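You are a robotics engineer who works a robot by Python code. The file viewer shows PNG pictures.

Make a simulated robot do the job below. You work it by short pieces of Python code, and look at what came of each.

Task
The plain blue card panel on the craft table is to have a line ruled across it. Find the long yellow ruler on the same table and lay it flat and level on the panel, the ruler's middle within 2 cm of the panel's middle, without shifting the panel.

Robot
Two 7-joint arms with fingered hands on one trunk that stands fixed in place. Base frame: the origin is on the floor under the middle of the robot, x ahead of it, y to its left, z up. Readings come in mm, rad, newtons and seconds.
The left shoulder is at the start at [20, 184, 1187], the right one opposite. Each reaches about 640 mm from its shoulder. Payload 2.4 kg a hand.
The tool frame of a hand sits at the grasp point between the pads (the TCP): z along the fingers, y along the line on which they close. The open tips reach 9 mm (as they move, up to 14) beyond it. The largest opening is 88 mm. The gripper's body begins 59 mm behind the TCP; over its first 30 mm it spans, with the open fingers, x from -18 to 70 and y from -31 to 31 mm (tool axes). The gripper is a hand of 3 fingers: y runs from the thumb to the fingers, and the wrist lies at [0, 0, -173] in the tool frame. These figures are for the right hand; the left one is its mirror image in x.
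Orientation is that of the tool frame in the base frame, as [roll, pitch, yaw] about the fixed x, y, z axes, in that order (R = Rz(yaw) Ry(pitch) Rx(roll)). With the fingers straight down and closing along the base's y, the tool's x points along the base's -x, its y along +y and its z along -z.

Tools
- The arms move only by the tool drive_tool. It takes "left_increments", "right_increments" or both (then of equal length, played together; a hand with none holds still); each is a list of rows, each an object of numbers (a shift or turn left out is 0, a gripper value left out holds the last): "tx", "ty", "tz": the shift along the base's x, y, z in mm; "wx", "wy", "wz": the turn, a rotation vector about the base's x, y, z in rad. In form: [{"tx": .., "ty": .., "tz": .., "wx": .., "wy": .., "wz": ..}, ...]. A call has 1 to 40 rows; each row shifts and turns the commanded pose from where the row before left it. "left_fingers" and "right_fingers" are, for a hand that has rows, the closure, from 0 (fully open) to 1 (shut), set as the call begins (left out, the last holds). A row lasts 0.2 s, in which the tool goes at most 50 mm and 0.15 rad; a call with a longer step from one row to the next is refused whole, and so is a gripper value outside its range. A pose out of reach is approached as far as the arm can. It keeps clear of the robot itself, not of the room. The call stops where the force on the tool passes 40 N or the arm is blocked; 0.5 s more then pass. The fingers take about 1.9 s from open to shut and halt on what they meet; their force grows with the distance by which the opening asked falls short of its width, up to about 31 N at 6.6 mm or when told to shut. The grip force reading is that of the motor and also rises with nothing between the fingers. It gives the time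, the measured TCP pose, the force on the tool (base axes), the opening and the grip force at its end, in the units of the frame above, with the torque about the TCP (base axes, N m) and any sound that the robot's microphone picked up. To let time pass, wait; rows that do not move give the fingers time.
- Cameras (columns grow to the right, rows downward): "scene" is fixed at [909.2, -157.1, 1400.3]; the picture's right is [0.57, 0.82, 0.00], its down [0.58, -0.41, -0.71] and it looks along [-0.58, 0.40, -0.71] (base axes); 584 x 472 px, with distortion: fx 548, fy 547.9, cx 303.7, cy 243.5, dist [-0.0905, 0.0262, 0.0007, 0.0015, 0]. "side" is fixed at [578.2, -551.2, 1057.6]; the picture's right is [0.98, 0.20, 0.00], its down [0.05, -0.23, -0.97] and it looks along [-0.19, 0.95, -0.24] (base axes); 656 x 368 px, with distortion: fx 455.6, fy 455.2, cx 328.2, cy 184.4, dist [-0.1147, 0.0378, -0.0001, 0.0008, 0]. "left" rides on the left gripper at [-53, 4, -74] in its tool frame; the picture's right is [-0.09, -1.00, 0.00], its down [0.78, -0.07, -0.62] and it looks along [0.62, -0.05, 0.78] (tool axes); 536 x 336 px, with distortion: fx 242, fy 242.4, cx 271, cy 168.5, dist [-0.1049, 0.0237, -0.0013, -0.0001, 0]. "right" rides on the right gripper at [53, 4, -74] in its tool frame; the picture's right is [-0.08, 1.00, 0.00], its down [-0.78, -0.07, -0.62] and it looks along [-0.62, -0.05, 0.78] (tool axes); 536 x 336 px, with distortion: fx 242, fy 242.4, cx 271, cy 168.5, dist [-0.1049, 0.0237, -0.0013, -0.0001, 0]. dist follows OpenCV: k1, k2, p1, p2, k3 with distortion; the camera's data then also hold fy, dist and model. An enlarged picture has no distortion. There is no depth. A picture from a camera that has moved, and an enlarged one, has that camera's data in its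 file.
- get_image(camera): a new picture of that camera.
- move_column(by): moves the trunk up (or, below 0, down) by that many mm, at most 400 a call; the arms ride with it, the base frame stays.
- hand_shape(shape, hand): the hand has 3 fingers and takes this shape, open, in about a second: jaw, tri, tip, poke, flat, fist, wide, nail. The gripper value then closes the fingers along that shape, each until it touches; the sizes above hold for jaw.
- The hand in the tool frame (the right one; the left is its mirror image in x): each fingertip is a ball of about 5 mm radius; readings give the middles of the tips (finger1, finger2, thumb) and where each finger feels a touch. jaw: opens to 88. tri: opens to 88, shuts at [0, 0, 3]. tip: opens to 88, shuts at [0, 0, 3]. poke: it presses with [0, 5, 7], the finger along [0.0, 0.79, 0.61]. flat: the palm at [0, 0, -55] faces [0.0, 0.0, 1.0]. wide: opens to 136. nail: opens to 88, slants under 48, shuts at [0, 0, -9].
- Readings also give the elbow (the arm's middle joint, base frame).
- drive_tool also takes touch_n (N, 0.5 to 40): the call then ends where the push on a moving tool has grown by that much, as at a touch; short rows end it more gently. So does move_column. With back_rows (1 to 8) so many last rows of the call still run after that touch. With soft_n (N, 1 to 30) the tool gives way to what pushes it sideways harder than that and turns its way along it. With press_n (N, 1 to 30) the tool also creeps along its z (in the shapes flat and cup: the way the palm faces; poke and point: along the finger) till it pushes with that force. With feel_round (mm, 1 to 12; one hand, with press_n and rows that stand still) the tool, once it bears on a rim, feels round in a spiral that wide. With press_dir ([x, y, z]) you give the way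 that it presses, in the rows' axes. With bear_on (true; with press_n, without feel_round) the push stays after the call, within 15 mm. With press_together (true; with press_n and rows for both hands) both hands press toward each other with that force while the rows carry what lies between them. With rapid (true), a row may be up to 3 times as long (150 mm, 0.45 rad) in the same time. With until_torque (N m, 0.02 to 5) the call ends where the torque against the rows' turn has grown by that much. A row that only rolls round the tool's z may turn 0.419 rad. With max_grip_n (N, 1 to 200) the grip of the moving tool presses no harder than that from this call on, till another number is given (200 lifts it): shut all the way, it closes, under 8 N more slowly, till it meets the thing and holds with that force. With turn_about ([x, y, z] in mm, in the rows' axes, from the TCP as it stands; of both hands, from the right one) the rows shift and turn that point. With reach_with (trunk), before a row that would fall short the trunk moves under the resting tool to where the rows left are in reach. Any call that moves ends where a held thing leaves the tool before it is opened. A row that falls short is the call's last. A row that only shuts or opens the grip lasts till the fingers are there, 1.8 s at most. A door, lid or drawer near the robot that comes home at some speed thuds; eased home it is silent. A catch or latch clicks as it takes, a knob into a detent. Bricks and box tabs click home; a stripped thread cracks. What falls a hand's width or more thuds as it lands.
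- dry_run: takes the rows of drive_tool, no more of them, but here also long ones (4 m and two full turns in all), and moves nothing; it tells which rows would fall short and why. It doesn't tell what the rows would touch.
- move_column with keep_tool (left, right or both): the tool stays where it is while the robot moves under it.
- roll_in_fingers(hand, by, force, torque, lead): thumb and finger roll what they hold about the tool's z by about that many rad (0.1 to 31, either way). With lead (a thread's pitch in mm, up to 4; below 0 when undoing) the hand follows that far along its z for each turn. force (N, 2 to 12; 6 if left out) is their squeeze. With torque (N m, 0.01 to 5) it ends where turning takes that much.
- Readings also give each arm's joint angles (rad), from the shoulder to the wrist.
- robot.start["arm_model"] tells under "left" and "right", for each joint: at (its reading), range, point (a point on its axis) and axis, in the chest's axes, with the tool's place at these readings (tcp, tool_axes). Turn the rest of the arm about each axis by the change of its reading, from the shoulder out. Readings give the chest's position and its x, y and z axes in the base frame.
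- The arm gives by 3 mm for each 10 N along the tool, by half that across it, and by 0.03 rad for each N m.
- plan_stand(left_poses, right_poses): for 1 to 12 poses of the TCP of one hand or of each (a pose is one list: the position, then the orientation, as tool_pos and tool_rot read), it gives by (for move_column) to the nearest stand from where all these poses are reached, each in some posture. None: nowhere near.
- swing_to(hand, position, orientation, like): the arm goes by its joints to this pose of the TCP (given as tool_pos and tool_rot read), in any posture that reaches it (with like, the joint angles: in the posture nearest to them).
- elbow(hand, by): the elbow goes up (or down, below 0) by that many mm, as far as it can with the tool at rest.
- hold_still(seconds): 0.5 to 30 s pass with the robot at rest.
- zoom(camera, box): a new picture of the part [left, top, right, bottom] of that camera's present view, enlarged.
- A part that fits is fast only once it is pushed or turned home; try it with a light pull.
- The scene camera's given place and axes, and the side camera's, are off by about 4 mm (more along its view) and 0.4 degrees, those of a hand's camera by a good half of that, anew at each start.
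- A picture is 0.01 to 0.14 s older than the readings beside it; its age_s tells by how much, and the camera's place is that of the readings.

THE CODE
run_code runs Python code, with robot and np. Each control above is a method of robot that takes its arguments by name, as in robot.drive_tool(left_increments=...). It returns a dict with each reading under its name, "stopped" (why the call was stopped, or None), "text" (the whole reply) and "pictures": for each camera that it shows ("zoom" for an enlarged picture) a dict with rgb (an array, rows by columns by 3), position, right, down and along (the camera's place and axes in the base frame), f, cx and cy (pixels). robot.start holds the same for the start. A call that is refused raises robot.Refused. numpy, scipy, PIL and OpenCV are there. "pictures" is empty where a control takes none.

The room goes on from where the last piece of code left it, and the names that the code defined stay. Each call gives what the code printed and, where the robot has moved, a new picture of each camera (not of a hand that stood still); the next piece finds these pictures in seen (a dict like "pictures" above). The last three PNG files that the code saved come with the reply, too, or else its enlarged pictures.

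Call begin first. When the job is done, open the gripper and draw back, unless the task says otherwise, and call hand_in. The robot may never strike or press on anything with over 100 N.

Request:
begin()

```text
The code runs in /workdir/runs/start0.
t: 0.0
left_tool_pos: [250.9, 262.8, 988.5]
left_tool_rot: [3.141, 0.0, 3.141]
left_ft_force: [0.7, -0.7, 0.1]
left_torque: [-0.02, -0.01, -0.05]
left_gripper_width: 88.3
left_finger_force: 0.2
left_shape: jaw
left_fingertips: [[-8.1, 48.2, 3.1], [7.4, 49.6, 3.3], [0.4, -50.0, 2.9]]
left_joint angles: [2.454, -0.087, -0.438, 2.253, 0.918, -0.429, 0.4]
left_elbow: [188.9, 176.5, 1353.3]
right_tool_pos: [326.2, 4.9, 951.8]
right_tool_rot: [-3.141, 0.002, -3.14]
right_ft_force: [0.1, -0.7, -0.1]
right_torque: [0.01, -0.02, 0.0]
right_gripper_width: 87.9
right_finger_force: 0.1
right_shape: jaw
right_fingertips: [[8.5, 49.5, 4.2], [-8.1, 49.5, 4.6], [0.6, -50.1, 2.9]]
right_joint angles: [2.016, -0.11, 0.707, 1.559, -0.902, -0.778, -0.4]
right_elbow: [240.3, -142.1, 1270.1]
trunk travel left (down, up): [-400.0, 430.0]
chest position: [0.8, -0.2, 1186.5]
chest axes: [[1.0, 0.0004, -0.0003], [-0.0004, 1.0, -0.0001], [0.0003, 0.0001, 1.0]]
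at 0 s; pictures: scene, right, left, side
```

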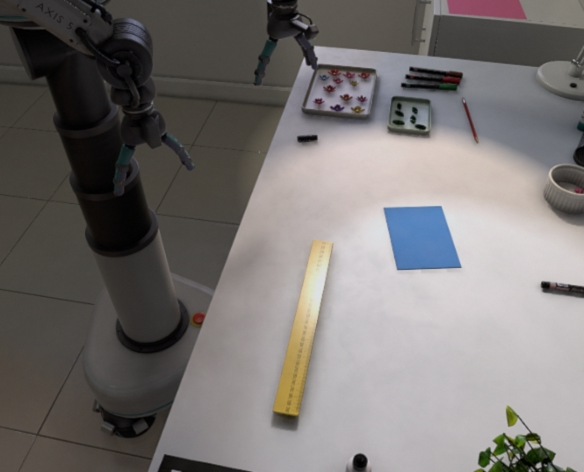

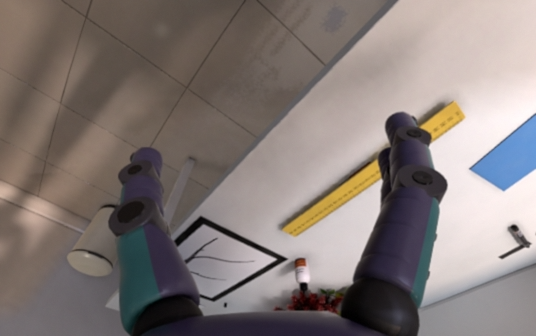

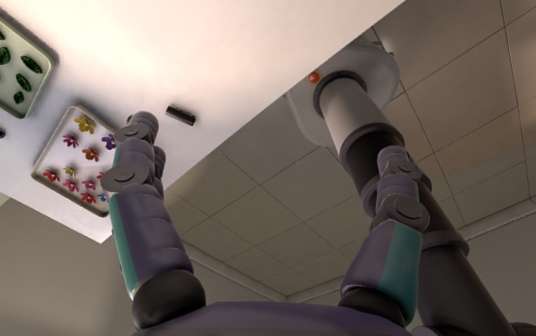

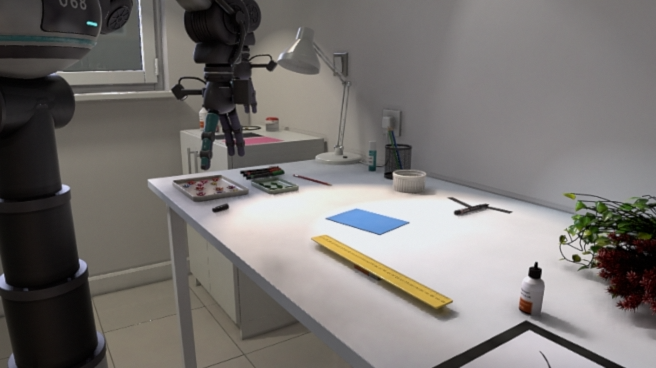

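```python
print(robot.start.keys())
for k,v in robot.start['pictures'].items():
    print(k,{a:b for a,b in v.items() if a!='rgb'})
z1=robot.zoom(camera='side',box=[300,195,470,325])
z2=robot.zoom(camera='scene',box=[240,220,380,440])
z3=robot.zoom(camera='scene',box=[360,180,480,290])
print(z1['text'])
print({a:b for a,b in z1['pictures']['zoom'].items() if a!='rgb'}, z1['pictures']['zoom']['rgb'].shape)
```

```text
dict_keys(['stopped', 'text', 't', 'left_tool_pos', 'left_tool_rot', 'left_ft_force', 'left_torque', 'left_gripper_width', 'left_finger_force', 'left_shape', 'left_fingertips', 'left_joint angles', 'left_elbow', 'right_tool_pos', 'right_tool_rot', 'right_ft_force', 'right_torque', 'right_gripper_width', 'right_finger_force', 'right_shape', 'right_fingertips', 'right_joint angles', 'right_elbow', 'trunk travel left (down, up)', 'chest position', 'chest axes', 'pictures', 'arm_model'])
scene {'position': array([ 909.2, -157.1, 1400.3]), 'right': array([0.5723, 0.82  , 0.    ]), 'down': array([ 0.5807, -0.4053, -0.706 ]), 'along': array([-0.579 ,  0.4041, -0.7082]), 'f': 548.0, 'cx': 303.7, 'cy': 243.5, 'fy': 547.9, 'dist': array([-0.0905,  0.0262,  0.0007,  0.0015,  0.    ]), 'model': 'radial', 'age_s': 0.042}
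right {'position': array([ 273.8,    7.9, 1025.1]), 'right': array([ 8.570e-02,  9.963e-01, -4.000e-04]), 'down': array([ 0.7799, -0.0669,  0.6224]), 'along': array([ 0.6201, -0.0537, -0.7827]), 'f': 242.0, 'cx': 271.0, 'cy': 168.5, 'fy': 242.4, 'dist': array([-1.049e-01,  2.370e-02, -1.300e-03, -1.000e-04,  0.000e+00]), 'model': 'radial', 'age_s': 0.045}
left {'position': array([ 305. ,  269.3, 1063.1]), 'right': array([ 0.0864, -0.9962,  0.001 ]), 'down': array([-0.7809, -0.0671,  0.621 ]), 'along': array([-0.6186, -0.0545, -0.7838]), 'f': 242.0, 'cx': 271.0, 'cy': 168.5, 'fy': 242.4, 'dist': array([-1.049e-01,  2.370e-02, -1.300e-03, -1.000e-04,  0.000e+00]), 'model': 'radial', 'age_s': 0.046}
side {'position': array([ 578.2, -551.2, 1057.6]), 'right': array([0.9805, 0.1965, 0.    ]), 'down': array([ 0.047 , -0.2346, -0.971 ]), 'along': array([-0.1908,  0.952 , -0.2393]), 'f': 455.6, 'cx': 328.2, 'cy': 184.4, 'fy': 455.2, 'dist': array([-1.147e-01,  3.780e-02, -1.000e-04,  8.000e-04,  0.000e+00]), 'model': 'radial', 'age_s': 0.023}
2.80 times; it has an f, cx and cy of its own
{'position': array([ 578.2, -551.2, 1057.6]), 'right': array([0.9805, 0.1965, 0.    ]), 'down': array([ 0.047 , -0.2346, -0.971 ]), 'along': array([-0.1908,  0.952 , -0.2393]), 'f': 1276.3, 'cx': 165.2, 'cy': -29.9, 'age_s': 0.023} (373, 656, 3)
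at 0 s; pictures: 002_zoom.png, 003_zoom.png, 004_zoom.png
```

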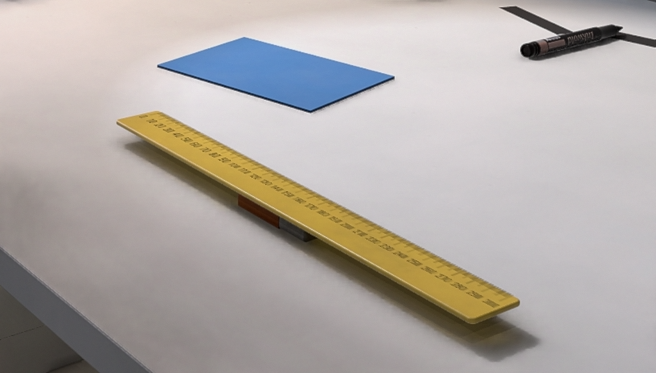

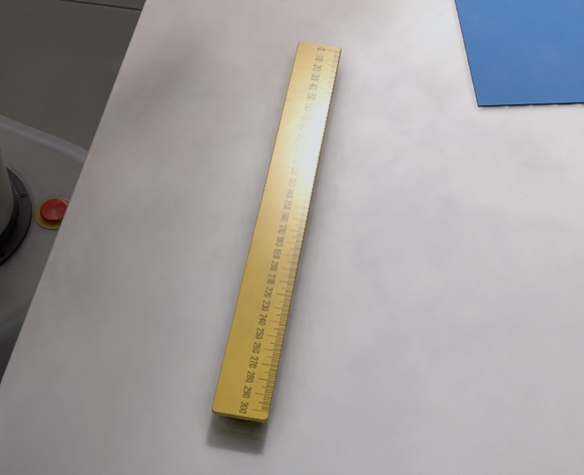

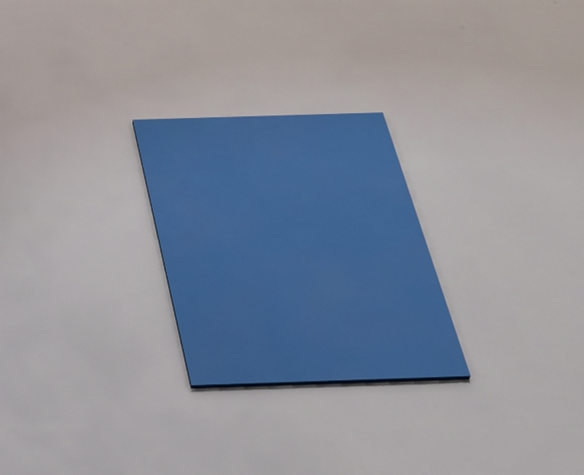

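```python
import cv2
from PIL import Image
def ray(p,u,v):
    fy=p.get('fy',p['f'])
    if 'dist' in p and p['dist'] is not None:
        K=np.array([[p['f'],0,p['cx']],[0,fy,p['cy']],[0,0,1.]])
        x,y=cv2.undistortPoints(np.array([[[u,v]]],float),K,np.array(p['dist'],float))[0,0]
    else:
        x=(u-p['cx'])/p['f'];y=(v-p['cy'])/fy
    d=np.array(p['along'])+x*np.array(p['right'])+y*np.array(p['down'])
    return np.array(p['position'],float),d/np.linalg.norm(d)
def tri(*rs):
    A=np.zeros((3,3));b=np.zeros(3)
    for o,d in rs:
        M=np.eye(3)-np.outer(d,d);A+=M;b+=M@o
    P=np.linalg.solve(A,b)
    return P,[round(float(np.linalg.norm(np.cross(P-o,d))),1) for o,d in rs]
def onz(p,u,v,z):
    o,d=ray(p,u,v);return o+d*(z-o[2])/d[2]
def proj(p,P):
    q=np.array(P,float)-p['position'];c=np.array([q@p['right'],q@p['down'],q@p['along']])
    fy=p.get('fy',p['f'])
    K=np.array([[p['f'],0,p['cx']],[0,fy,p['cy']],[0,0,1.]])
    return cv2.projectPoints(c[None],np.zeros(3),np.zeros(3),K,np.array(p.get('dist',np.zeros(5)),float))[0][0,0]
np.set_printoptions(precision=1,suppress=True)
s=z1['pictures']['zoom'];a=z2['pictures']['zoom'];b=z3['pictures']['zoom']
print('ruler')
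for (sp,ap) in [((116,122),(298,42)),((158,111),(341,47)),((471,321),(211,412)),((521,301),(268,418))]:
    print(tri(ray(s,*sp),ray(a,*ap)))
print('panel')
for (sp,ap) in [((157,66),(133,120)),((245,38),(383,113)),((395,77),(470,376)),((311,110),(191,386))]:
    print(tri(ray(s,*sp),ray(b,*ap)))
z4=robot.zoom(camera='side',box=[340,250,410,300])
z5=robot.zoom(camera='right',box=[270,80,480,250])
```

```text
ruler
(array([387.6, 226.3, 757.8]), [1.9, 1.9])
(array([411.4, 250.1, 758.5]), [1.6, 1.6])
(array([610.9,   2.7, 758.3]), [1.3, 1.3])
(array([634.3,  27.8, 758.4]), [2.1, 2.1])
panel
(array([382.3, 387.5, 744.5]), [1.6, 1.6])
(array([439.7, 477.1, 744.4]), [1.8, 1.8])
(array([566.8, 395.4, 745. ]), [1.6, 1.6])
(array([510.8, 304.7, 746.5]), [1.2, 1.2])
at 0 s; pictures: 005_zoom.png, 006_zoom.png
```

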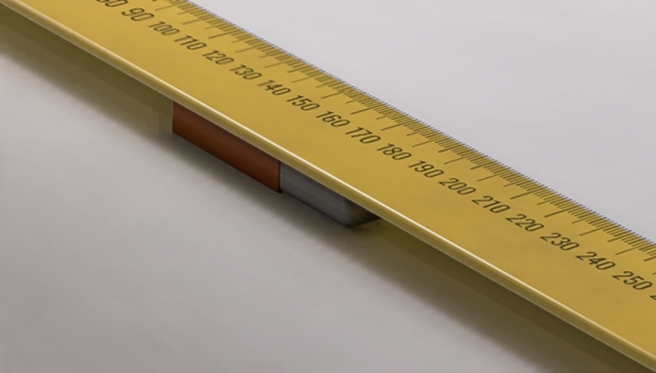

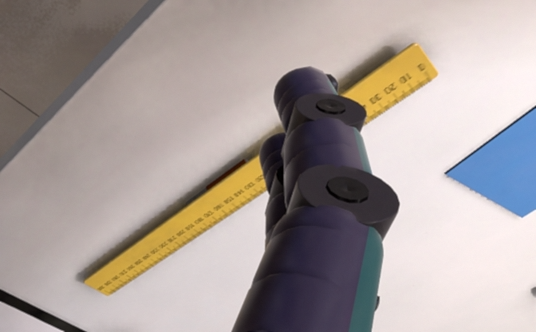

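```python
def topview(p,z,x0,x1,y0,y1,sc=1.0,grid=50):
    xs=np.arange(x1,x0,-1/sc);ys=np.arange(y1,y0,-1/sc)
    X,Y=np.meshgrid(xs,ys,indexing='ij')
    P=np.stack([X,Y,np.full_like(X,z)],-1).reshape(-1,3)-p['position']
    c=np.stack([P@p['right'],P@p['down'],P@p['along']],-1)
    x=c[:,0]/c[:,2];y=c[:,1]/c[:,2]
    r2=x*x+y*y
    if 'dist' in p:
        k1,k2,p1,p2,k3=p['dist'];f=1+k1*r2+k2*r2*r2
        x,y=x*f+2*p1*x*y+p2*(r2+2*x*x),y*f+p1*(r2+2*y*y)+2*p2*x*y
    u=x*p['f']+p['cx'];v=y*p.get('fy',p['f'])+p['cy']
    u[(c[:,2]<=0)|(r2>4)]=-10
    im=cv2.remap(np.ascontiguousarray(p['rgb']),u.reshape(X.shape).astype('f4'),v.reshape(X.shape).astype('f4'),cv2.INTER_LINEAR)
    if grid:
        for gx in range(int(np.ceil(x0/grid))*grid,int(x1),grid):
            r=int(round((x1-gx)*sc));cv2.line(im,(0,r),(12,r),(255,0,0),1);cv2.putText(im,str(gx),(14,r+4),0,0.35,(255,0,0),1)
        for gy in range(int(np.ceil(y0/grid))*grid,int(y1),grid):
            r=int(round((y1-gy)*sc));cv2.line(im,(r,0),(r,12),(255,0,0),1);cv2.putText(im,str(gy),(r-10,24),0,0.35,(255,0,0),1)
    return im
im=topview(robot.start['pictures']['scene'],744,0,850,-150,800,1.0)
Image.fromarray(im).save('top.png')
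from scipy.spatial.transform import Rotation as Rot
yaw=np.pi-np.pi/4
print(robot.plan_stand(left_poses=[[511,127,755,np.pi,0,yaw],[511,127,860,np.pi,0,yaw],[475,391,750,np.pi,0,yaw+0.21],[475,391,860,np.pi,0,yaw+0.21]])['text'])
print(robot.dry_run(left_increments=[dict(tx=260,ty=-136,tz=-100,wz=-np.pi/4),dict(tz=-130),dict(tz=60),dict(tx=-36,ty=264,wz=0.21),dict(tz=-70)])['text'])
print(robot.start['arm_model']['left'])
```

```text
by: None
left hand would fall short: row 1, 2, 3, 4, 5 (row 1: the arm is stretched; short by 50.0 mm and 0.122 rad; no clear posture reaches the last pose from here; with reach_with the robot looks for a place from which the rows are in reach)
left fingertips at the last pose, as now bent (base frame): [[508.0, 429.0, 746.0], [495.0, 438.0, 746.0], [447.0, 351.0, 746.0]]
{'at': [2.45463, -0.08674, -0.43878, 2.25409, 0.91717, -0.42883, 0.40038], 'range': [[-1.15192, 2.96706], [-0.40143, 2.56563], [-2.56563, 2.56563], [0.03491, 2.51327], [-2.86234, 2.86234], [-2.00713, 2.00713], [-3.00197, 3.00197]], 'point': [[19.7, 123.1, 0.2], [19.7, 184.2, 0.2], [65.0, 178.0, 55.5], [189.7, 174.6, 170.3], [226.0, 206.9, 112.6], [250.3, 264.4, -23.9], [250.4, 264.4, -78.9]], 'axis': [[0.0, -1.0, -0.0001], [-0.7734, 0.0, 0.6339], [-0.6315, 0.0867, -0.7705], [-0.2789, 0.9018, 0.3301], [-0.1623, -0.383, 0.9094], [0.921, -0.3896, 0.0003], [-0.0004, -0.0001, 1.0]], 'slides': [False, False, False, False, False, False, False], 'tcp': [250.4, 264.4, -197.0], 'tool_axes': [[-1.0, -0.0003, -0.0004], [-0.0003, 1.0, 0.0001], [0.0004, 0.0001, -1.0]]}
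at 0 s; pictures: scene, side, top.png
```

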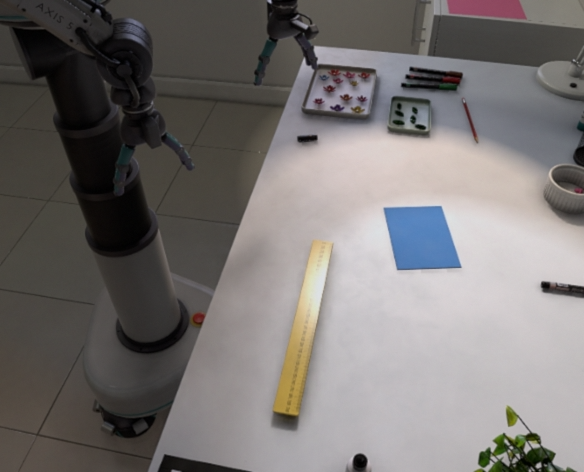

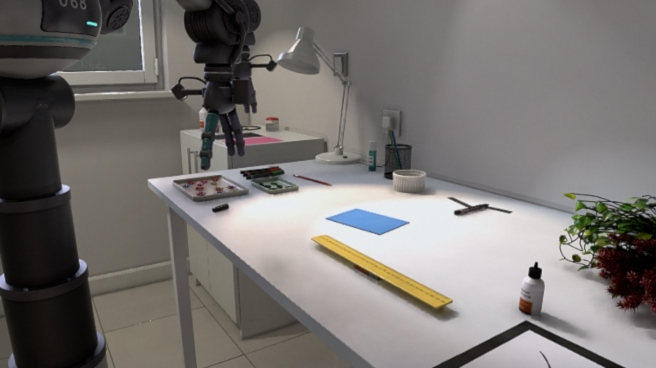

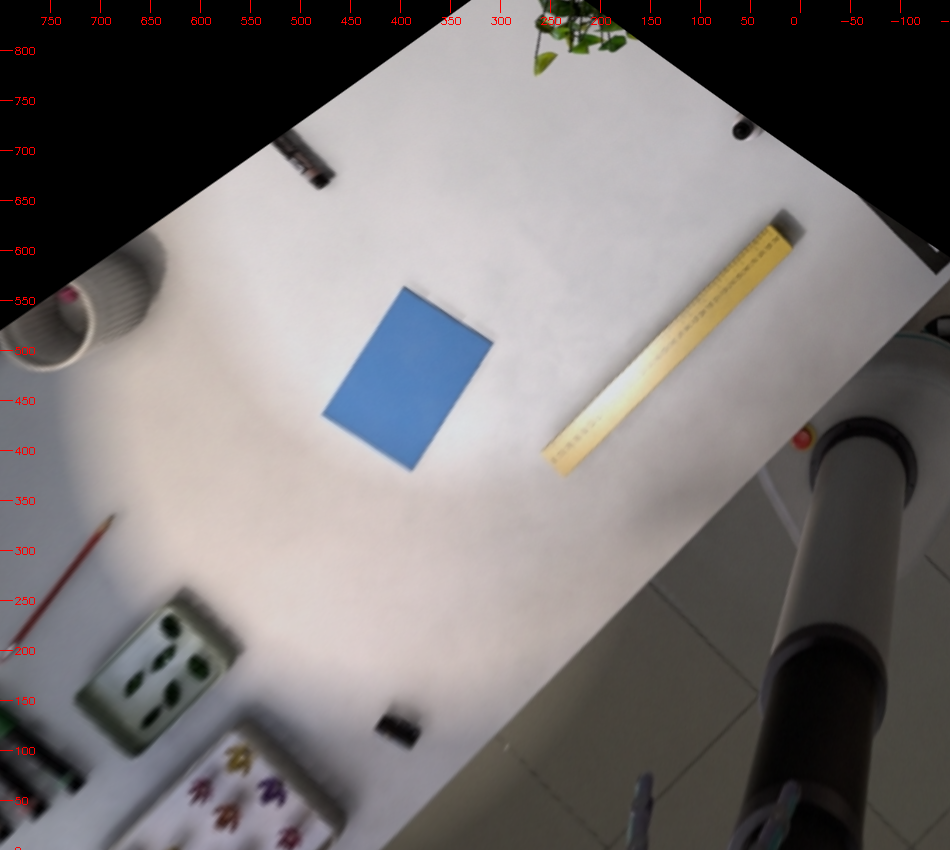

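```python
RC=np.array([511,126.7]);ru=np.array([np.cos(-np.pi/4),np.sin(-np.pi/4)])
PC=np.array([474.9,391.2]);pa=np.radians(57.5);pu=np.array([np.cos(pa),np.sin(pa)])
for s_ in [40,50,60,70,80,90]:
    g=RC-s_*ru;q=PC-s_*pu
    r=robot.plan_stand(left_poses=[[*g,760,np.pi,0,np.pi*0.75],[*g,830,np.pi,0,np.pi*0.75],[*q,750,np.pi,0,pa-np.pi],[*q,830,np.pi,0,pa-np.pi]])
    print(s_,g,q,r['text'])
```

```text
40 [482.7 155. ] [453.4 357.5] by: None
50 [475.6 162.1] [448. 349.] by: None
60 [468.6 169.1] [442.7 340.6] by: None
70 [461.5 176.2] [437.3 332.2] by: None
80 [454.4 183.3] [431.9 323.7] by: -200.0
90 [447.4 190.3] [426.5 315.3] by: -200.0
at 0 s; pictures: scene, side
```

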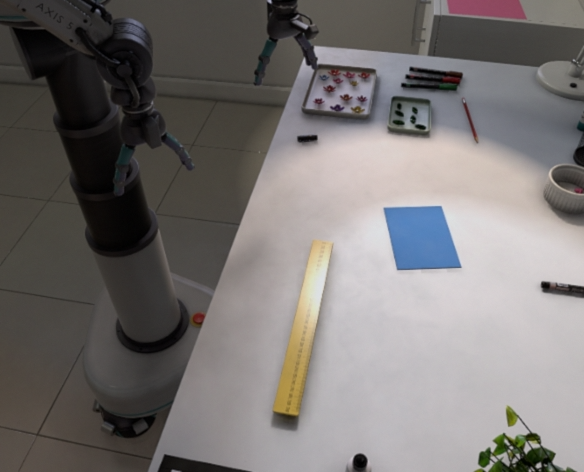

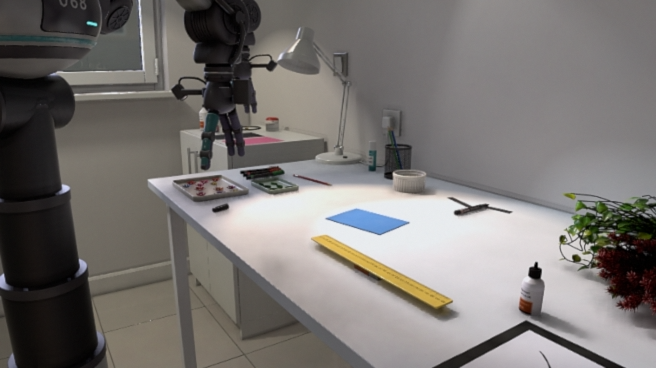

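```python
def rows(d=(0,0,0),w=(0,0,0),step=30,wstep=0.1,n=None):
    d=np.array(d,float);w=np.array(w,float)
    if n is None: n=int(max(1,np.ceil(np.linalg.norm(d)/step),np.ceil(np.linalg.norm(w)/wstep)))
    return [dict(tx=d[0]/n,ty=d[1]/n,tz=d[2]/n,wx=w[0]/n,wy=w[1]/n,wz=w[2]/n) for _ in range(n)]
rr=rows((-70,-210,80),step=25)
lr=rows((140,-40,80),(0,0,-np.pi/4),n=len(rr))
d=robot.dry_run(left_increments=lr,right_increments=rr);print(d['text'])
if 'short' not in d['text'] or 'no row' in d['text']:
    r=robot.drive_tool(left_increments=lr,right_increments=rr);print(r['text'])
```

```text
every row is in reach
left fingertips at the last pose, as now bent (base frame): [[431.0, 253.0, 1066.0], [420.0, 265.0, 1066.0], [355.0, 189.0, 1066.0]]
right fingertips at the last pose, as now bent (base frame): [[248.0, -157.0, 1027.0], [264.0, -157.0, 1028.0], [256.0, -256.0, 1028.0]]
t: 2.5
left_tool_pos: [391.1, 224.2, 1069.2]
left_tool_rot: [-3.14, 0.003, 2.357]
left_ft_force: [0.4, 0.6, 0.1]
left_torque: [0.01, 0.01, 0.0]
left_gripper_width: 88.3
left_finger_force: 0.2
left_shape: jaw
left_fingertips: [[-8.1, 48.2, 3.1], [7.4, 49.6, 3.3], [0.4, -50.0, 2.9]]
left_joint angles: [2.365, -0.175, -0.384, 1.47, 0.466, -1.014, 0.358]
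left_elbow: [205.1, 151.4, 1339.9]
right_tool_pos: [255.5, -205.2, 1031.2]
right_tool_rot: [3.14, 0.002, -3.14]
right_ft_force: [1.0, 0.4, 0.2]
right_torque: [-0.01, 0.01, 0.0]
right_gripper_width: 87.9
right_finger_force: 0.1
right_shape: jaw
right_fingertips: [[8.5, 49.5, 4.2], [-8.1, 49.5, 4.6], [0.6, -50.1, 2.9]]
right_joint angles: [2.665, 0.632, 0.271, 2.299, -1.082, -0.791, -0.681]
right_elbow: [134.3, -320.2, 1351.9]
left joints allow a turn about the tool's z of: [4.189, -2.793]
right joints allow a turn about the tool's z of: [5.411, -2.443]
trunk travel left (down, up): [-400.0, 430.0]
chest position: [0.8, -0.3, 1186.9]
chest axes: [[1.0, 0.0, -0.0003], [0.0, 1.0, 0.0], [0.0003, 0.0, 1.0]]
at 2 s; pictures: scene, right, left, side
```

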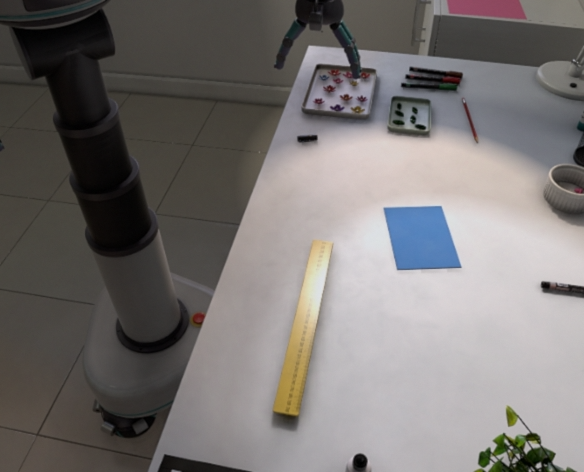

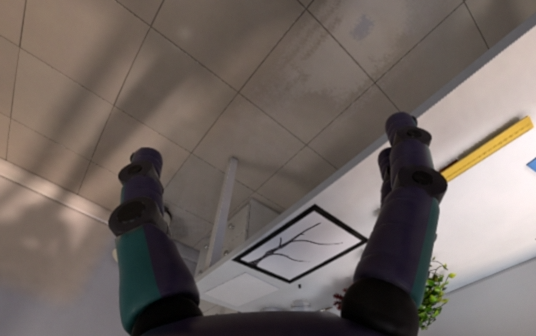

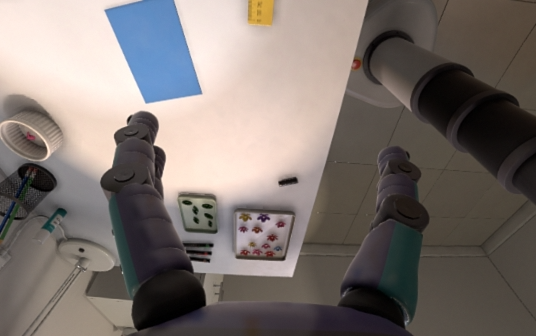

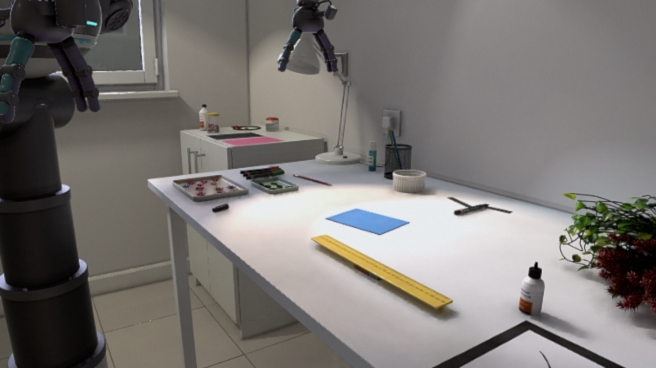

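```python
L0=seen['left']
r=robot.move_column(by=-220);print(r['text'])
```

```text
t: 5.7
left_tool_pos: [389.8, 225.4, 850.2]
left_tool_rot: [-3.141, 0.003, 2.358]
left_ft_force: [0.2, -0.3, 0.5]
left_torque: [-0.02, -0.02, 0.03]
left_gripper_width: 88.3
left_finger_force: 0.0
left_shape: jaw
left_fingertips: [[-8.1, 48.2, 3.1], [7.4, 49.6, 3.3], [0.4, -50.0, 2.9]]
left_joint angles: [2.363, -0.175, -0.387, 1.475, 0.469, -1.009, 0.354]
left_elbow: [206.7, 153.0, 1120.6]
right_tool_pos: [255.8, -205.3, 810.3]
right_tool_rot: [-3.141, 0.002, -3.139]
right_ft_force: [0.2, -0.1, -0.1]
right_torque: [0.02, 0.02, 0.01]
right_gripper_width: 87.9
right_finger_force: 0.1
right_shape: jaw
right_fingertips: [[8.5, 49.5, 4.2], [-8.1, 49.5, 4.6], [0.6, -50.1, 2.9]]
right_joint angles: [2.653, 0.635, 0.276, 2.295, -1.093, -0.792, -0.672]
right_elbow: [136.0, -321.4, 1130.0]
trunk travel left (down, up): [-180.0, 650.0]
chest position: [0.4, -0.1, 969.6]
chest axes: [[1.0, 0.0, -0.0003], [0.0, 1.0, 0.0], [0.0003, 0.0, 1.0]]
at 6 s; pictures: scene, right, left, side
```

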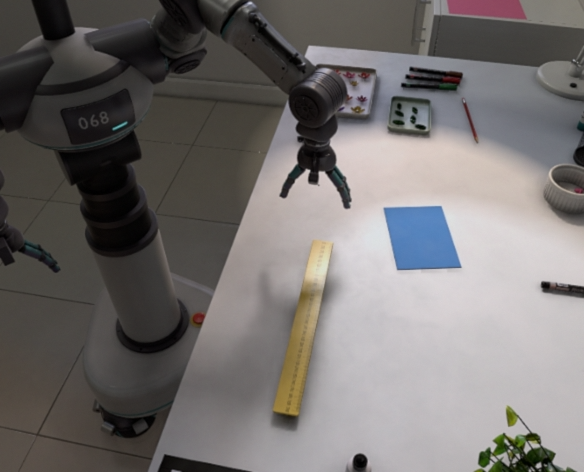

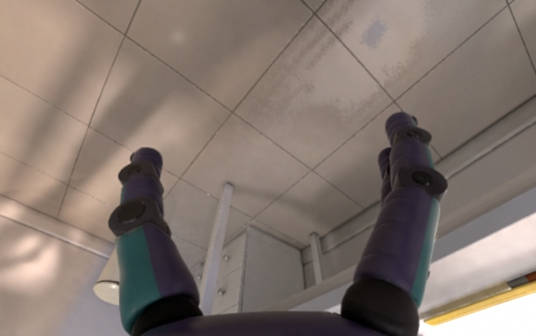

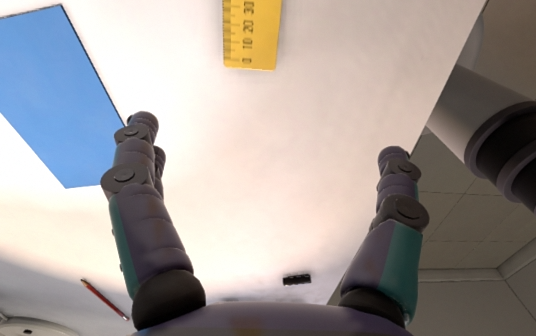

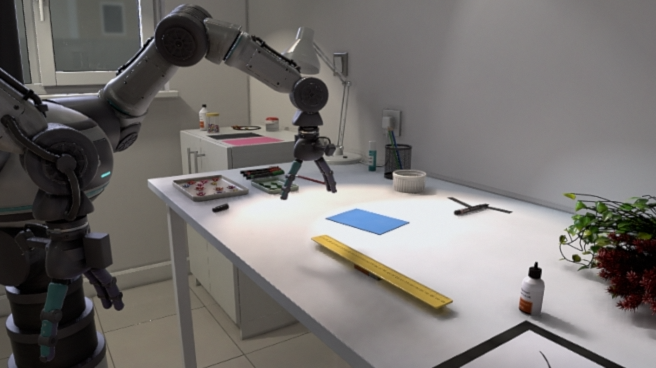

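```python
L1=seen['left']
print(onz(L1,223.5,66,758),onz(L1,275,69.5,758))
print(onz(L1,61,4,745),onz(L1,66,188,745))
print([onz(L0,*uv,745) for uv in [(106,9),(146,102.5),(202,94)]])
def pose(r,h='left'): return np.array(r[h+'_tool_pos']),Rot.from_euler('xyz',r[h+'_tool_rot'])
def goto(r,p,yaw,step=25,wstep=0.08,n=None):
    p0,R0=pose(r);R1=Rot.from_euler('xyz',[np.pi,0,yaw])
    return rows(np.array(p)-p0,(R1*R0.inv()).as_rotvec(),step,wstep,n)
S=80
g=RC-S*ru
lr=goto(r,[*g,815],0.75*np.pi,step=15)
d=robot.dry_run(left_increments=lr+rows((0,0,-55)));print(d['text'])
if 'every row is in reach' in d['text']:
    r=robot.drive_tool(left_increments=lr,left_fingers=0.35);print(r['text'])
```

```text
[418.  243.9 758. ] [394.  219.3 758. ]
[517.2 299.6 745. ] [445.9 470.  745. ]
[array([572.8, 386.2, 745. ]), array([448.5, 466.1, 745. ]), array([391.7, 378.4, 745. ])]
every row is in reach
left fingertips at the last pose, as now bent (base frame): [[495.0, 211.0, 756.0], [484.0, 222.0, 756.0], [420.0, 147.0, 756.0]]
t: 7.3
left_tool_pos: [455.7, 182.0, 812.3]
left_tool_rot: [-3.139, -0.007, 2.358]
left_ft_force: [0.3, 0.5, 0.6]
left_torque: [0.01, 0.04, 0.03]
left_gripper_width: 56.4
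left_finger_force: 0.1
left_shape: jaw
left_fingertips: [[-8.0, 32.7, 4.5], [7.9, 33.7, 4.0], [-0.3, -33.8, 2.9]]
left_joint angles: [2.011, -0.182, -0.389, 0.906, 0.461, -1.19, 0.59]
left_elbow: [245.5, 150.3, 1049.1]
right_tool_pos: [255.7, -205.4, 809.9]
right_tool_rot: [-3.141, 0.002, -3.14]
right_ft_force: [0.9, -0.3, -0.5]
right_torque: [0.0, 0.03, 0.03]
right_gripper_width: 87.9
right_finger_force: 0.0
right_shape: jaw
right_fingertips: [[8.5, 49.5, 4.2], [-8.1, 49.5, 4.6], [0.6, -50.1, 2.9]]
right_joint angles: [2.653, 0.635, 0.276, 2.297, -1.094, -0.791, -0.67]
right_elbow: [136.0, -321.4, 1130.0]
left joints allow a turn about the tool's z of: [4.014, -2.618]
trunk travel left (down, up): [-180.0, 650.0]
chest position: [0.3, -0.2, 969.5]
chest axes: [[1.0, 0.0, -0.0002], [0.0, 1.0, 0.0001], [0.0002, -0.0001, 1.0]]
at 7 s; pictures: scene, left, side
```

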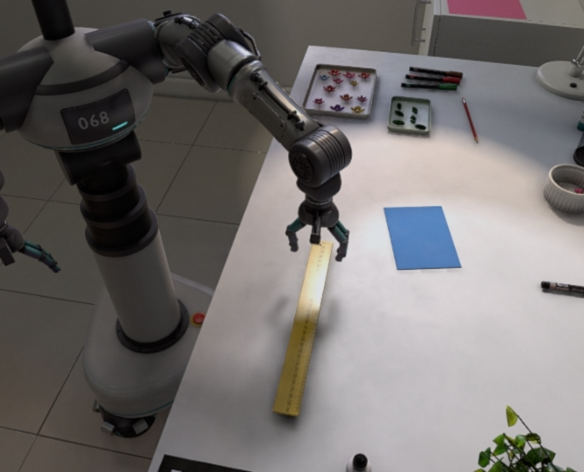

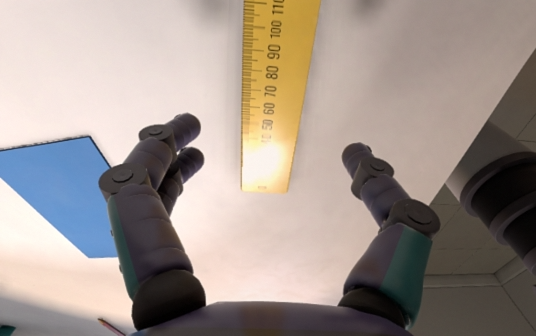

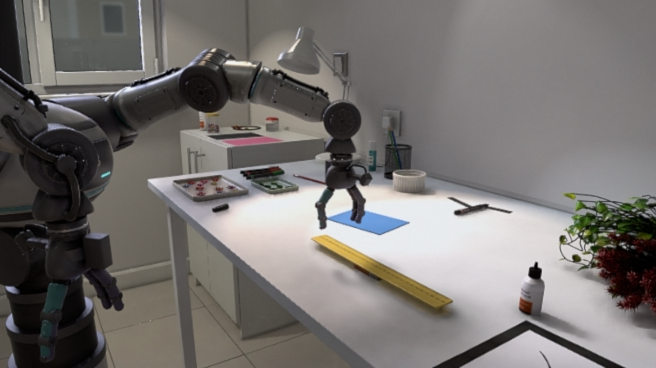

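```python
L2=seen['left']
def tips(r):
    p,R=pose(r);return np.array([p+R.apply(t) for t in r['left_fingertips']])
T=tips(r);print(T)
print('end corners',tri(ray(L1,223.5,66),ray(L2,241.5,191)),tri(ray(L1,275,69.5),ray(L2,287,192.5)))
for z in (755,758,761):
    print(z,[onz(L2,*uv,z) for uv in [(241.5,191),(287,192.5),(243,1),(321,1)]])
def mark(p,Ps,name,rad=5):
    im=np.ascontiguousarray(p['rgb']).copy()
    for P in Ps:
        u,v=proj(p,P);dd=(np.array(P)-p['position'])@p['along']
        cv2.circle(im,(int(round(u*16)),int(round(v*16))),int(p['f']*rad/dd*16),(255,0,0),1,cv2.LINE_AA,4)
    Image.fromarray(im).save(name)
zs=robot.zoom(camera='side',box=[295,195,405,265])['pictures']['zoom']
zc=robot.zoom(camera='scene',box=[270,210,368,290])['pictures']['zoom']
zl=robot.zoom(camera='left',box=[130,30,410,210])['pictures']['zoom']
mark(zs,T,'a.png');mark(zc,T,'b.png');mark(zl,T,'c.png')
```

```text
[[484.4 199.5 807.7]
 [473.9 211.5 808.3]
 [432.  157.9 809.5]]
end corners (array([418.1, 242.4, 762.2]), [0.3, 0.3]) (array([394.6, 218.8, 760.8]), [0.0, 0.0])
755 [array([413.4, 247.5, 755. ]), array([389.9, 222.1, 755. ]), array([500.2, 162.1, 755. ]), array([477. , 134.2, 755. ])]
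758 [array([415.3, 245.2, 758. ]), array([392.4, 220.4, 758. ]), array([500.2, 161.7, 758. ]), array([477.5, 134.5, 758. ])]
761 [array([417.2, 242.9, 761. ]), array([394.8, 218.7, 761. ]), array([500.1, 161.4, 761. ]), array([477.9, 134.9, 761. ])]
at 7 s; pictures: a.png, b.png, c.png
```

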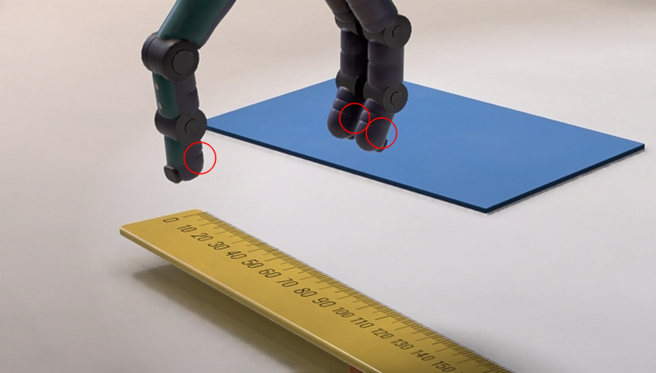

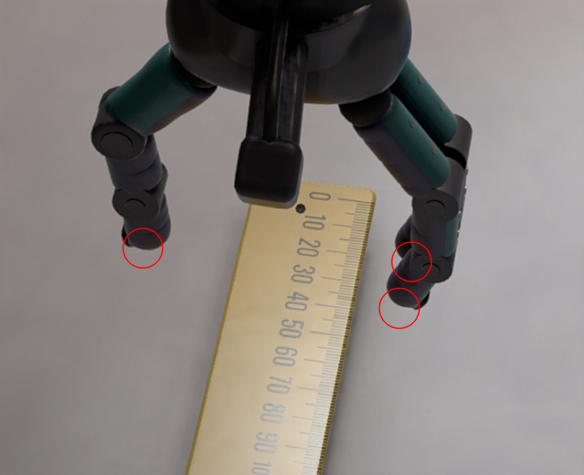

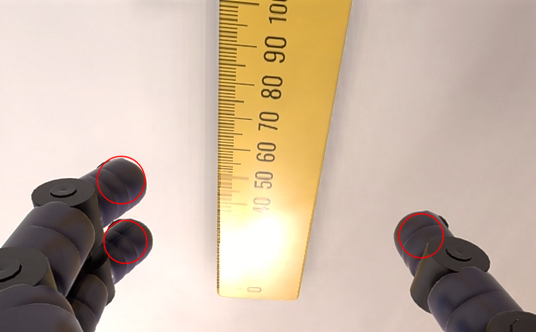

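```python
def offs(p,Ps,uvs):
    o=[]
    for P,uv in zip(Ps,uvs):
        o0,d=ray(p,*uv);q=P-o0;o.append(q-d*(q@d))
    print(np.array(o));return np.mean(o,0)
os_=offs(zs,T,[(373,136),(343,122),(188,162)])
oc=offs(zc,T[[0,2]],[(407,289),(150,231)])
ol=offs(zl,T,[(123,181),(128,243),(418,234)])
def cor(p,o): q=dict(p);q['position']=np.array(p['position'])+o;return q
s2=cor(s,os_);a2=cor(a,oc);b2=cor(b,oc)
RP=[];PP=[]
for (sp,ap) in [((116,122),(298,42)),((158,111),(341,47)),((471,321),(211,412)),((521,301),(268,418))]:
    t=tri(ray(s2,*sp),ray(a2,*ap));print(t);RP.append(t[0])
for (sp,ap) in [((157,66),(133,120)),((245,38),(383,113)),((395,77),(470,376)),((311,110),(191,386))]:
    t=tri(ray(s2,*sp),ray(b2,*ap));print(t);PP.append(t[0])
RP=np.array(RP);PP=np.array(PP);print(RP.mean(0),PP.mean(0))
for z in (757,759,761):
    print(z,[onz(zl,*uv,z) for uv in [(218,296),(298,299),(219,1),(352,1)]])
```

```text
[[2.5 0.7 1.2]
 [3.6 1.  1.4]
 [3.4 1.2 1.4]]
[[ 1.6 -3.6 -3.3]
 [ 1.4 -3.3 -2.9]]
[[ 0.5  0.1 -0. ]
 [ 0.7  0.2 -0.1]
 [-0.5 -0.3  0.3]]
(array([393.5, 219.2, 761.6]), [0.9, 0.9])
(array([417.1, 242.8, 762.3]), [0.6, 0.6])
(array([614.6,  -2.1, 762.1]), [0.3, 0.3])
(array([637.8,  22.8, 762.2]), [1.1, 1.1])
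(array([388.2, 378.8, 748.4]), [0.6, 0.6])
(array([445. , 467.6, 748.3]), [0.8, 0.8])
(array([570.9, 386.7, 748.9]), [0.6, 0.6])
(array([515.4, 296.9, 750.4]), [0.3, 0.3])
[515.8 120.7 762.1] [479.9 382.5 749. ]
757 [array([414.7, 246.2, 757. ]), array([391.1, 221.1, 757. ]), array([492.5, 169.3, 757. ]), array([469.7, 142.3, 757. ])]
759 [array([415.9, 244.7, 759. ]), array([392.7, 220. , 759. ]), array([492.5, 169. , 759. ]), array([470.1, 142.3, 759. ])]
761 [array([417.2, 243.2, 761. ]), array([394.4, 218.9, 761. ]), array([492.6, 168.6, 761. ]), array([470.5, 142.4, 761. ])]
at 7 s; pictures: none, as the robot has not moved
```

```python
RC=np.array([516.0,120.7]);PC=np.array([480.0,382.5])
g=RC-S*ru;print(g)
r=robot.hold_still(seconds=0.5);print(r['left_tool_pos'],r['left_tool_rot'])
lr=goto(r,[*g,778],0.75*np.pi,step=6)
d=robot.dry_run(left_increments=lr+rows((0,0,-16)));print(d['text'])
def show(r):
    print({k:r[k] for k in r if k.startswith('left') or k in('stopped','chest position') or 'sound' in k});print(tips(r))
if 'every row is in reach' in d['text']:
    r=robot.drive_tool(left_increments=lr+[{},{}],left_fingers=0.45);show(r)
T=tips(r)
zs=cor(robot.zoom(camera='side',box=[295,205,405,275])['pictures']['zoom'],os_)
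zc=cor(robot.zoom(camera='scene',box=[270,230,368,310])['pictures']['zoom'],oc)
zl=robot.zoom(camera='left',box=[130,30,410,210])['pictures']['zoom']
mark(zs,T,'a.png');mark(zc,T,'b.png');mark(zl,T,'c.png')
```

```text
[459.4 177.3]
[455.8, 181.9, 812.3] [-3.138, -0.003, 2.358]
every row is in reach
left fingertips at the last pose, as now bent (base frame): [[489.0, 196.0, 760.0], [477.0, 207.0, 760.0], [434.0, 153.0, 761.0]]
{'stopped': None, 'left_tool_pos': [458.5, 176.7, 780.8], 'left_tool_rot': [3.135, 0.001, 2.357], 'left_ft_force': [-0.2, -0.2, -0.8], 'left_mean force': [-0.24, -0.28, -0.06], 'left_torque': [0.0, -0.04, 0.02], 'left_gripper_width': 48.0, 'left_finger_force': 0.1, 'left_shape': 'jaw', 'left_fingertips': [[-8.2, 28.7, 3.7], [8.3, 28.9, 3.1], [-0.5, -30.1, 2.8]], 'left_joint angles': [1.929, -0.187, -0.379, 0.888, 0.466, -1.108, 0.602], 'left_elbow': [249.5, 151.0, 1028.4], "left joints allow a turn about the tool's z of": [4.014, -2.618], 'chest position': [0.3, -0.2, 969.5]}
[[484.6 191.2 777.3]
 [473.1 203.  777.9]
 [437.6 155.1 777.8]]
at 9 s; pictures: scene, left, side, a.png, b.png, c.png
```

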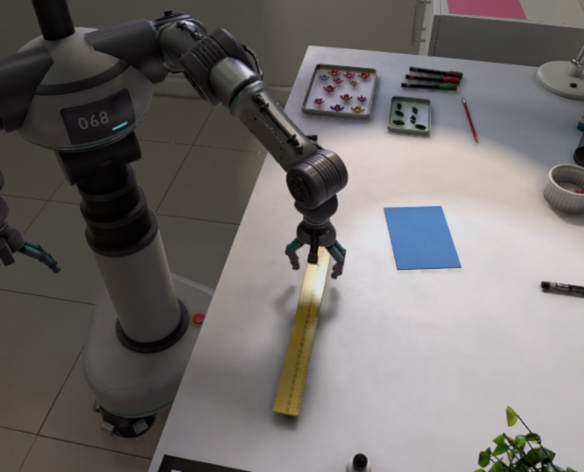

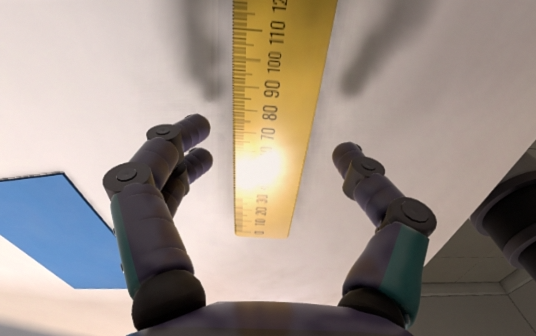

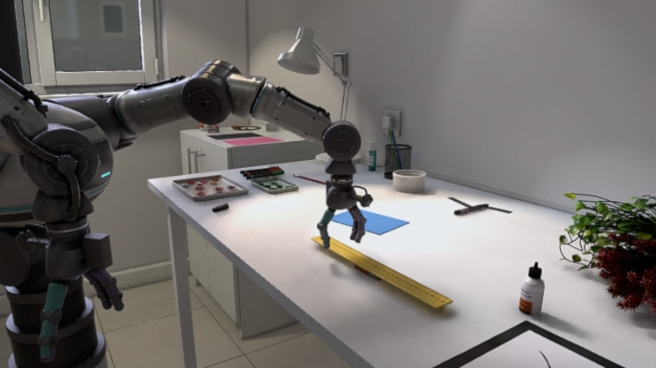

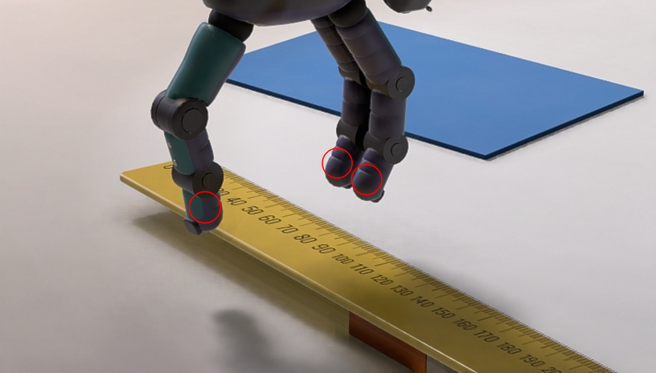

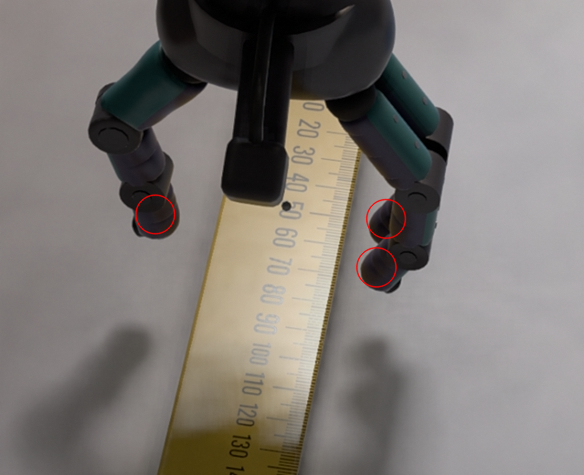

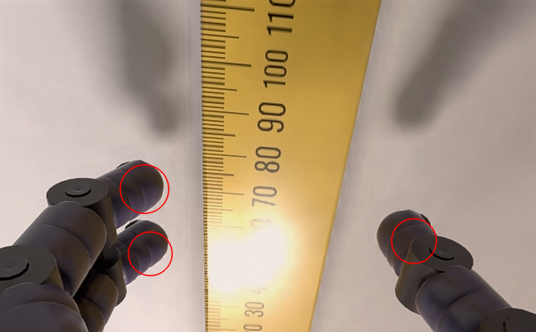

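```python
r=robot.drive_tool(left_increments=rows((0.9,0.7,-16),n=6)+[{},{}],touch_n=3);show(r)
def looks(r,sb=[300,215,400,280],cb=[270,235,368,315],lb=[150,40,390,200]):
    global zs,zc,zl
    T=tips(r)
    zs=cor(robot.zoom(camera='side',box=sb)['pictures']['zoom'],os_)
    zc=cor(robot.zoom(camera='scene',box=cb)['pictures']['zoom'],oc)
    zl=robot.zoom(camera='left',box=lb)['pictures']['zoom']
    mark(zs,T,'a.png');mark(zc,T,'b.png');mark(zl,T,'c.png')
looks(r)
```

```text
{'stopped': None, 'left_tool_pos': [459.7, 178.1, 763.9], 'left_tool_rot': [3.135, 0.001, 2.357], 'left_ft_force': [-0.1, 0.3, -0.4], 'left_mean force': [-0.1, -0.16, 0.12], 'left_torque': [0.0, 0.06, -0.03], 'left_gripper_width': 48.1, 'left_finger_force': 0.0, 'left_shape': 'jaw', 'left_fingertips': [[-8.2, 28.7, 3.7], [8.3, 28.9, 3.1], [-0.5, -30.1, 2.8]], 'left_joint angles': [1.881, -0.178, -0.377, 0.864, 0.466, -1.082, 0.606], 'left_elbow': [251.0, 150.3, 1019.3], "left joints allow a turn about the tool's z of": [4.014, -2.618], 'chest position': [0.4, -0.2, 969.5]}
[[485.8 192.6 760.4]
 [474.3 204.4 761. ]
 [438.8 156.5 760.9]]
at 11 s; pictures: scene, left, side, a.png, b.png, c.png
```

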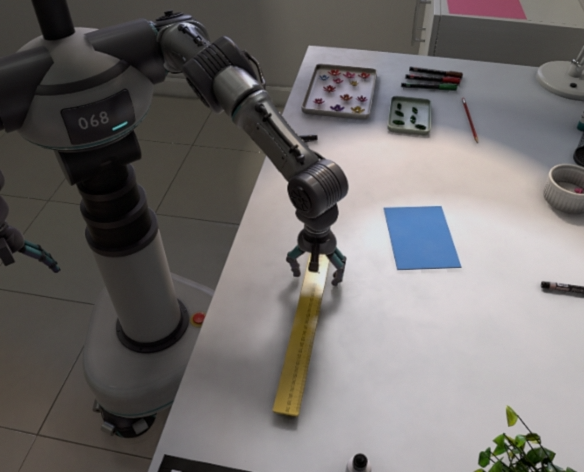

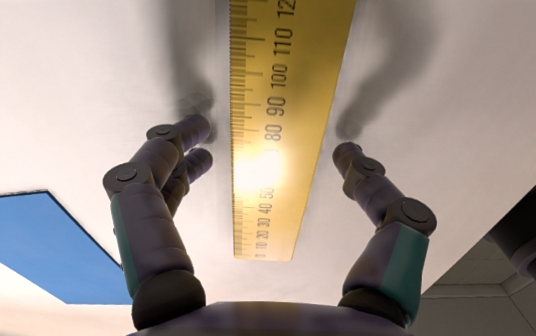

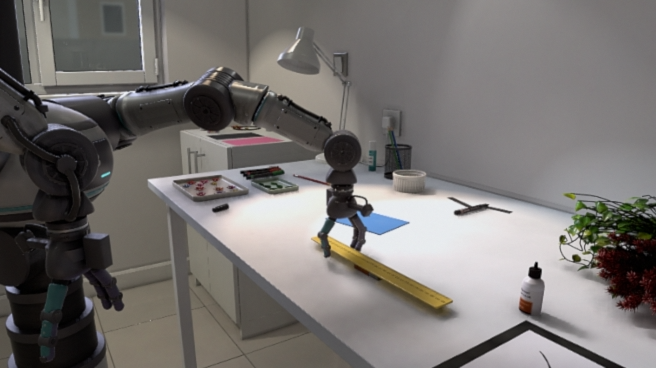

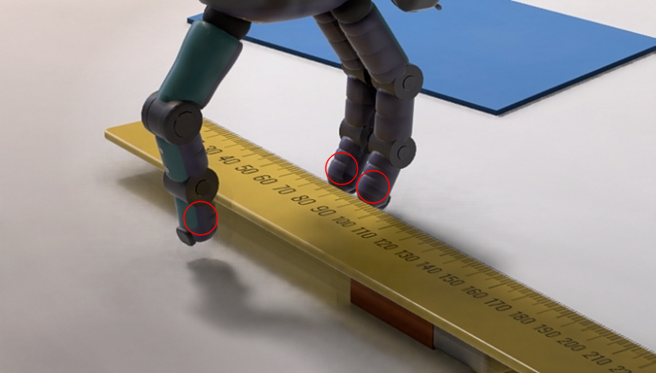

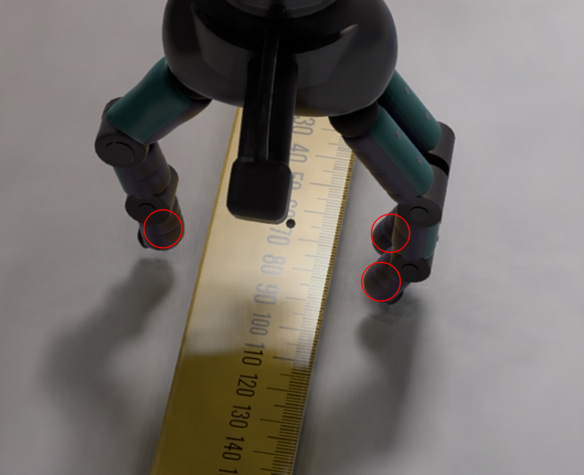

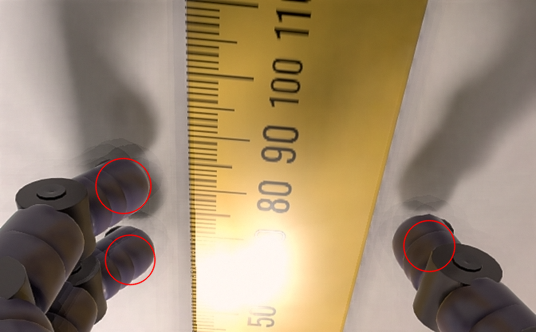

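```python
L3=seen['left']
p,R=pose(r)
print('corners',tri(ray(L1,223.5,66),ray(L2,241.5,191),ray(L3,234.5,259)),tri(ray(L1,275,69.5),ray(L2,287,192.5),ray(L3,292.5,261)))
for z in (760,762,764):
    print(z,[R.inv().apply(onz(zl,*uv,z)-p) for uv in [(186,1),(191,331),(428,1),(346,331)]])
print(R.inv().apply(RP-p))
```

```text
corners (array([418.2, 242.2, 762.5]), [0.4, 0.3, 0.2]) (array([394.8, 218.4, 761.8]), [0.3, 0.5, 0.6])
760 [array([-39. ,  16.7,   4. ]), array([28.9, 17. ,  4. ]), array([-42. , -17.9,   3.8]), array([ 25.5, -18.6,   3.8])]
762 [array([-39.3,  16.4,   2. ]), array([26.8, 16.7,  2. ]), array([-42.3, -17.3,   1.8]), array([ 23.5, -18. ,   1.8])]
764 [array([-39.7,  16.1,   0. ]), array([24.7, 16.4, -0. ]), array([-42.6, -16.7,  -0.2]), array([ 21.5, -17.3,  -0.2])]
[[  75.8  -17.7    2.1]
 [  75.9   15.6    1.7]
 [-236.9  -18.     1.9]
 [-235.8   15.9    2.1]]
at 11 s; pictures: none, as the robot has not moved
```

```python
r=robot.drive_tool(left_increments=[{}]*8,left_fingers=1.0,max_grip_n=14);show(r);print(r['text']);looks(r)
```

```text
{'stopped': None, 'left_tool_pos': [459.8, 178.1, 763.9], 'left_tool_rot': [3.135, 0.001, 2.357], 'left_ft_force': [-0.3, 0.2, 0.4], 'left_mean force': [-0.2, 0.08, -0.06], 'left_torque': [0.02, 0.01, -0.03], 'left_gripper_width': 0.9, 'left_finger_force': 14.2, 'left_shape': 'jaw', 'left_fingertips': [[-8.3, 1.4, 0.8], [8.2, 1.3, 1.1], [0.2, 1.4, -1.3]], 'left_touch': [[-7.7, 11.6, -12.6], [7.0, 10.8, -13.9], [0.4, -17.4, -30.2]], 'left_joint angles': [1.881, -0.178, -0.377, 0.866, 0.466, -1.082, 0.606], 'left_elbow': [251.0, 150.3, 1019.3], "left joints allow a turn about the tool's z of": [4.014, -2.618], 'chest position': [0.4, -0.1, 969.5]}
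[[466.7 173.2 763.1]
 [454.9 184.8 762.8]
 [460.6 179.2 765.2]]
t: 14.3
left_tool_pos: [459.8, 178.1, 763.9]
left_tool_rot: [3.135, 0.001, 2.357]
left_ft_force: [-0.3, 0.2, 0.4]
left_mean force: [-0.2, 0.08, -0.06]
left_torque: [0.02, 0.01, -0.03]
left_gripper_width: 0.9
left_finger_force: 14.2
left_shape: jaw
left_fingertips: [[-8.3, 1.4, 0.8], [8.2, 1.3, 1.1], [0.2, 1.4, -1.3]]
left_touch: [[-7.7, 11.6, -12.6], [7.0, 10.8, -13.9], [0.4, -17.4, -30.2]]
left_joint angles: [1.881, -0.178, -0.377, 0.866, 0.466, -1.082, 0.606]
left_elbow: [251.0, 150.3, 1019.3]
right_tool_pos: [255.8, -205.4, 809.8]
right_tool_rot: [-3.141, 0.002, -3.14]
right_ft_force: [-1.3, -0.4, 0.7]
right_mean force: [-0.23, 0.04, -0.07]
right_torque: [-0.03, -0.01, 0.04]
right_gripper_width: 87.9
right_finger_force: 0.1
right_shape: jaw
right_fingertips: [[8.5, 49.5, 4.2], [-8.1, 49.5, 4.6], [0.6, -50.1, 2.9]]
right_joint angles: [2.653, 0.634, 0.276, 2.297, -1.094, -0.789, -0.67]
right_elbow: [136.0, -321.4, 1130.0]
left joints allow a turn about the tool's z of: [4.014, -2.618]
trunk travel left (down, up): [-180.0, 650.0]
chest position: [0.4, -0.1, 969.5]
chest axes: [[1.0, 0.0, -0.0003], [0.0, 1.0, 0.0001], [0.0003, -0.0001, 1.0]]
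at 14 s; pictures: scene, left, side, a.png, b.png, c.png
```

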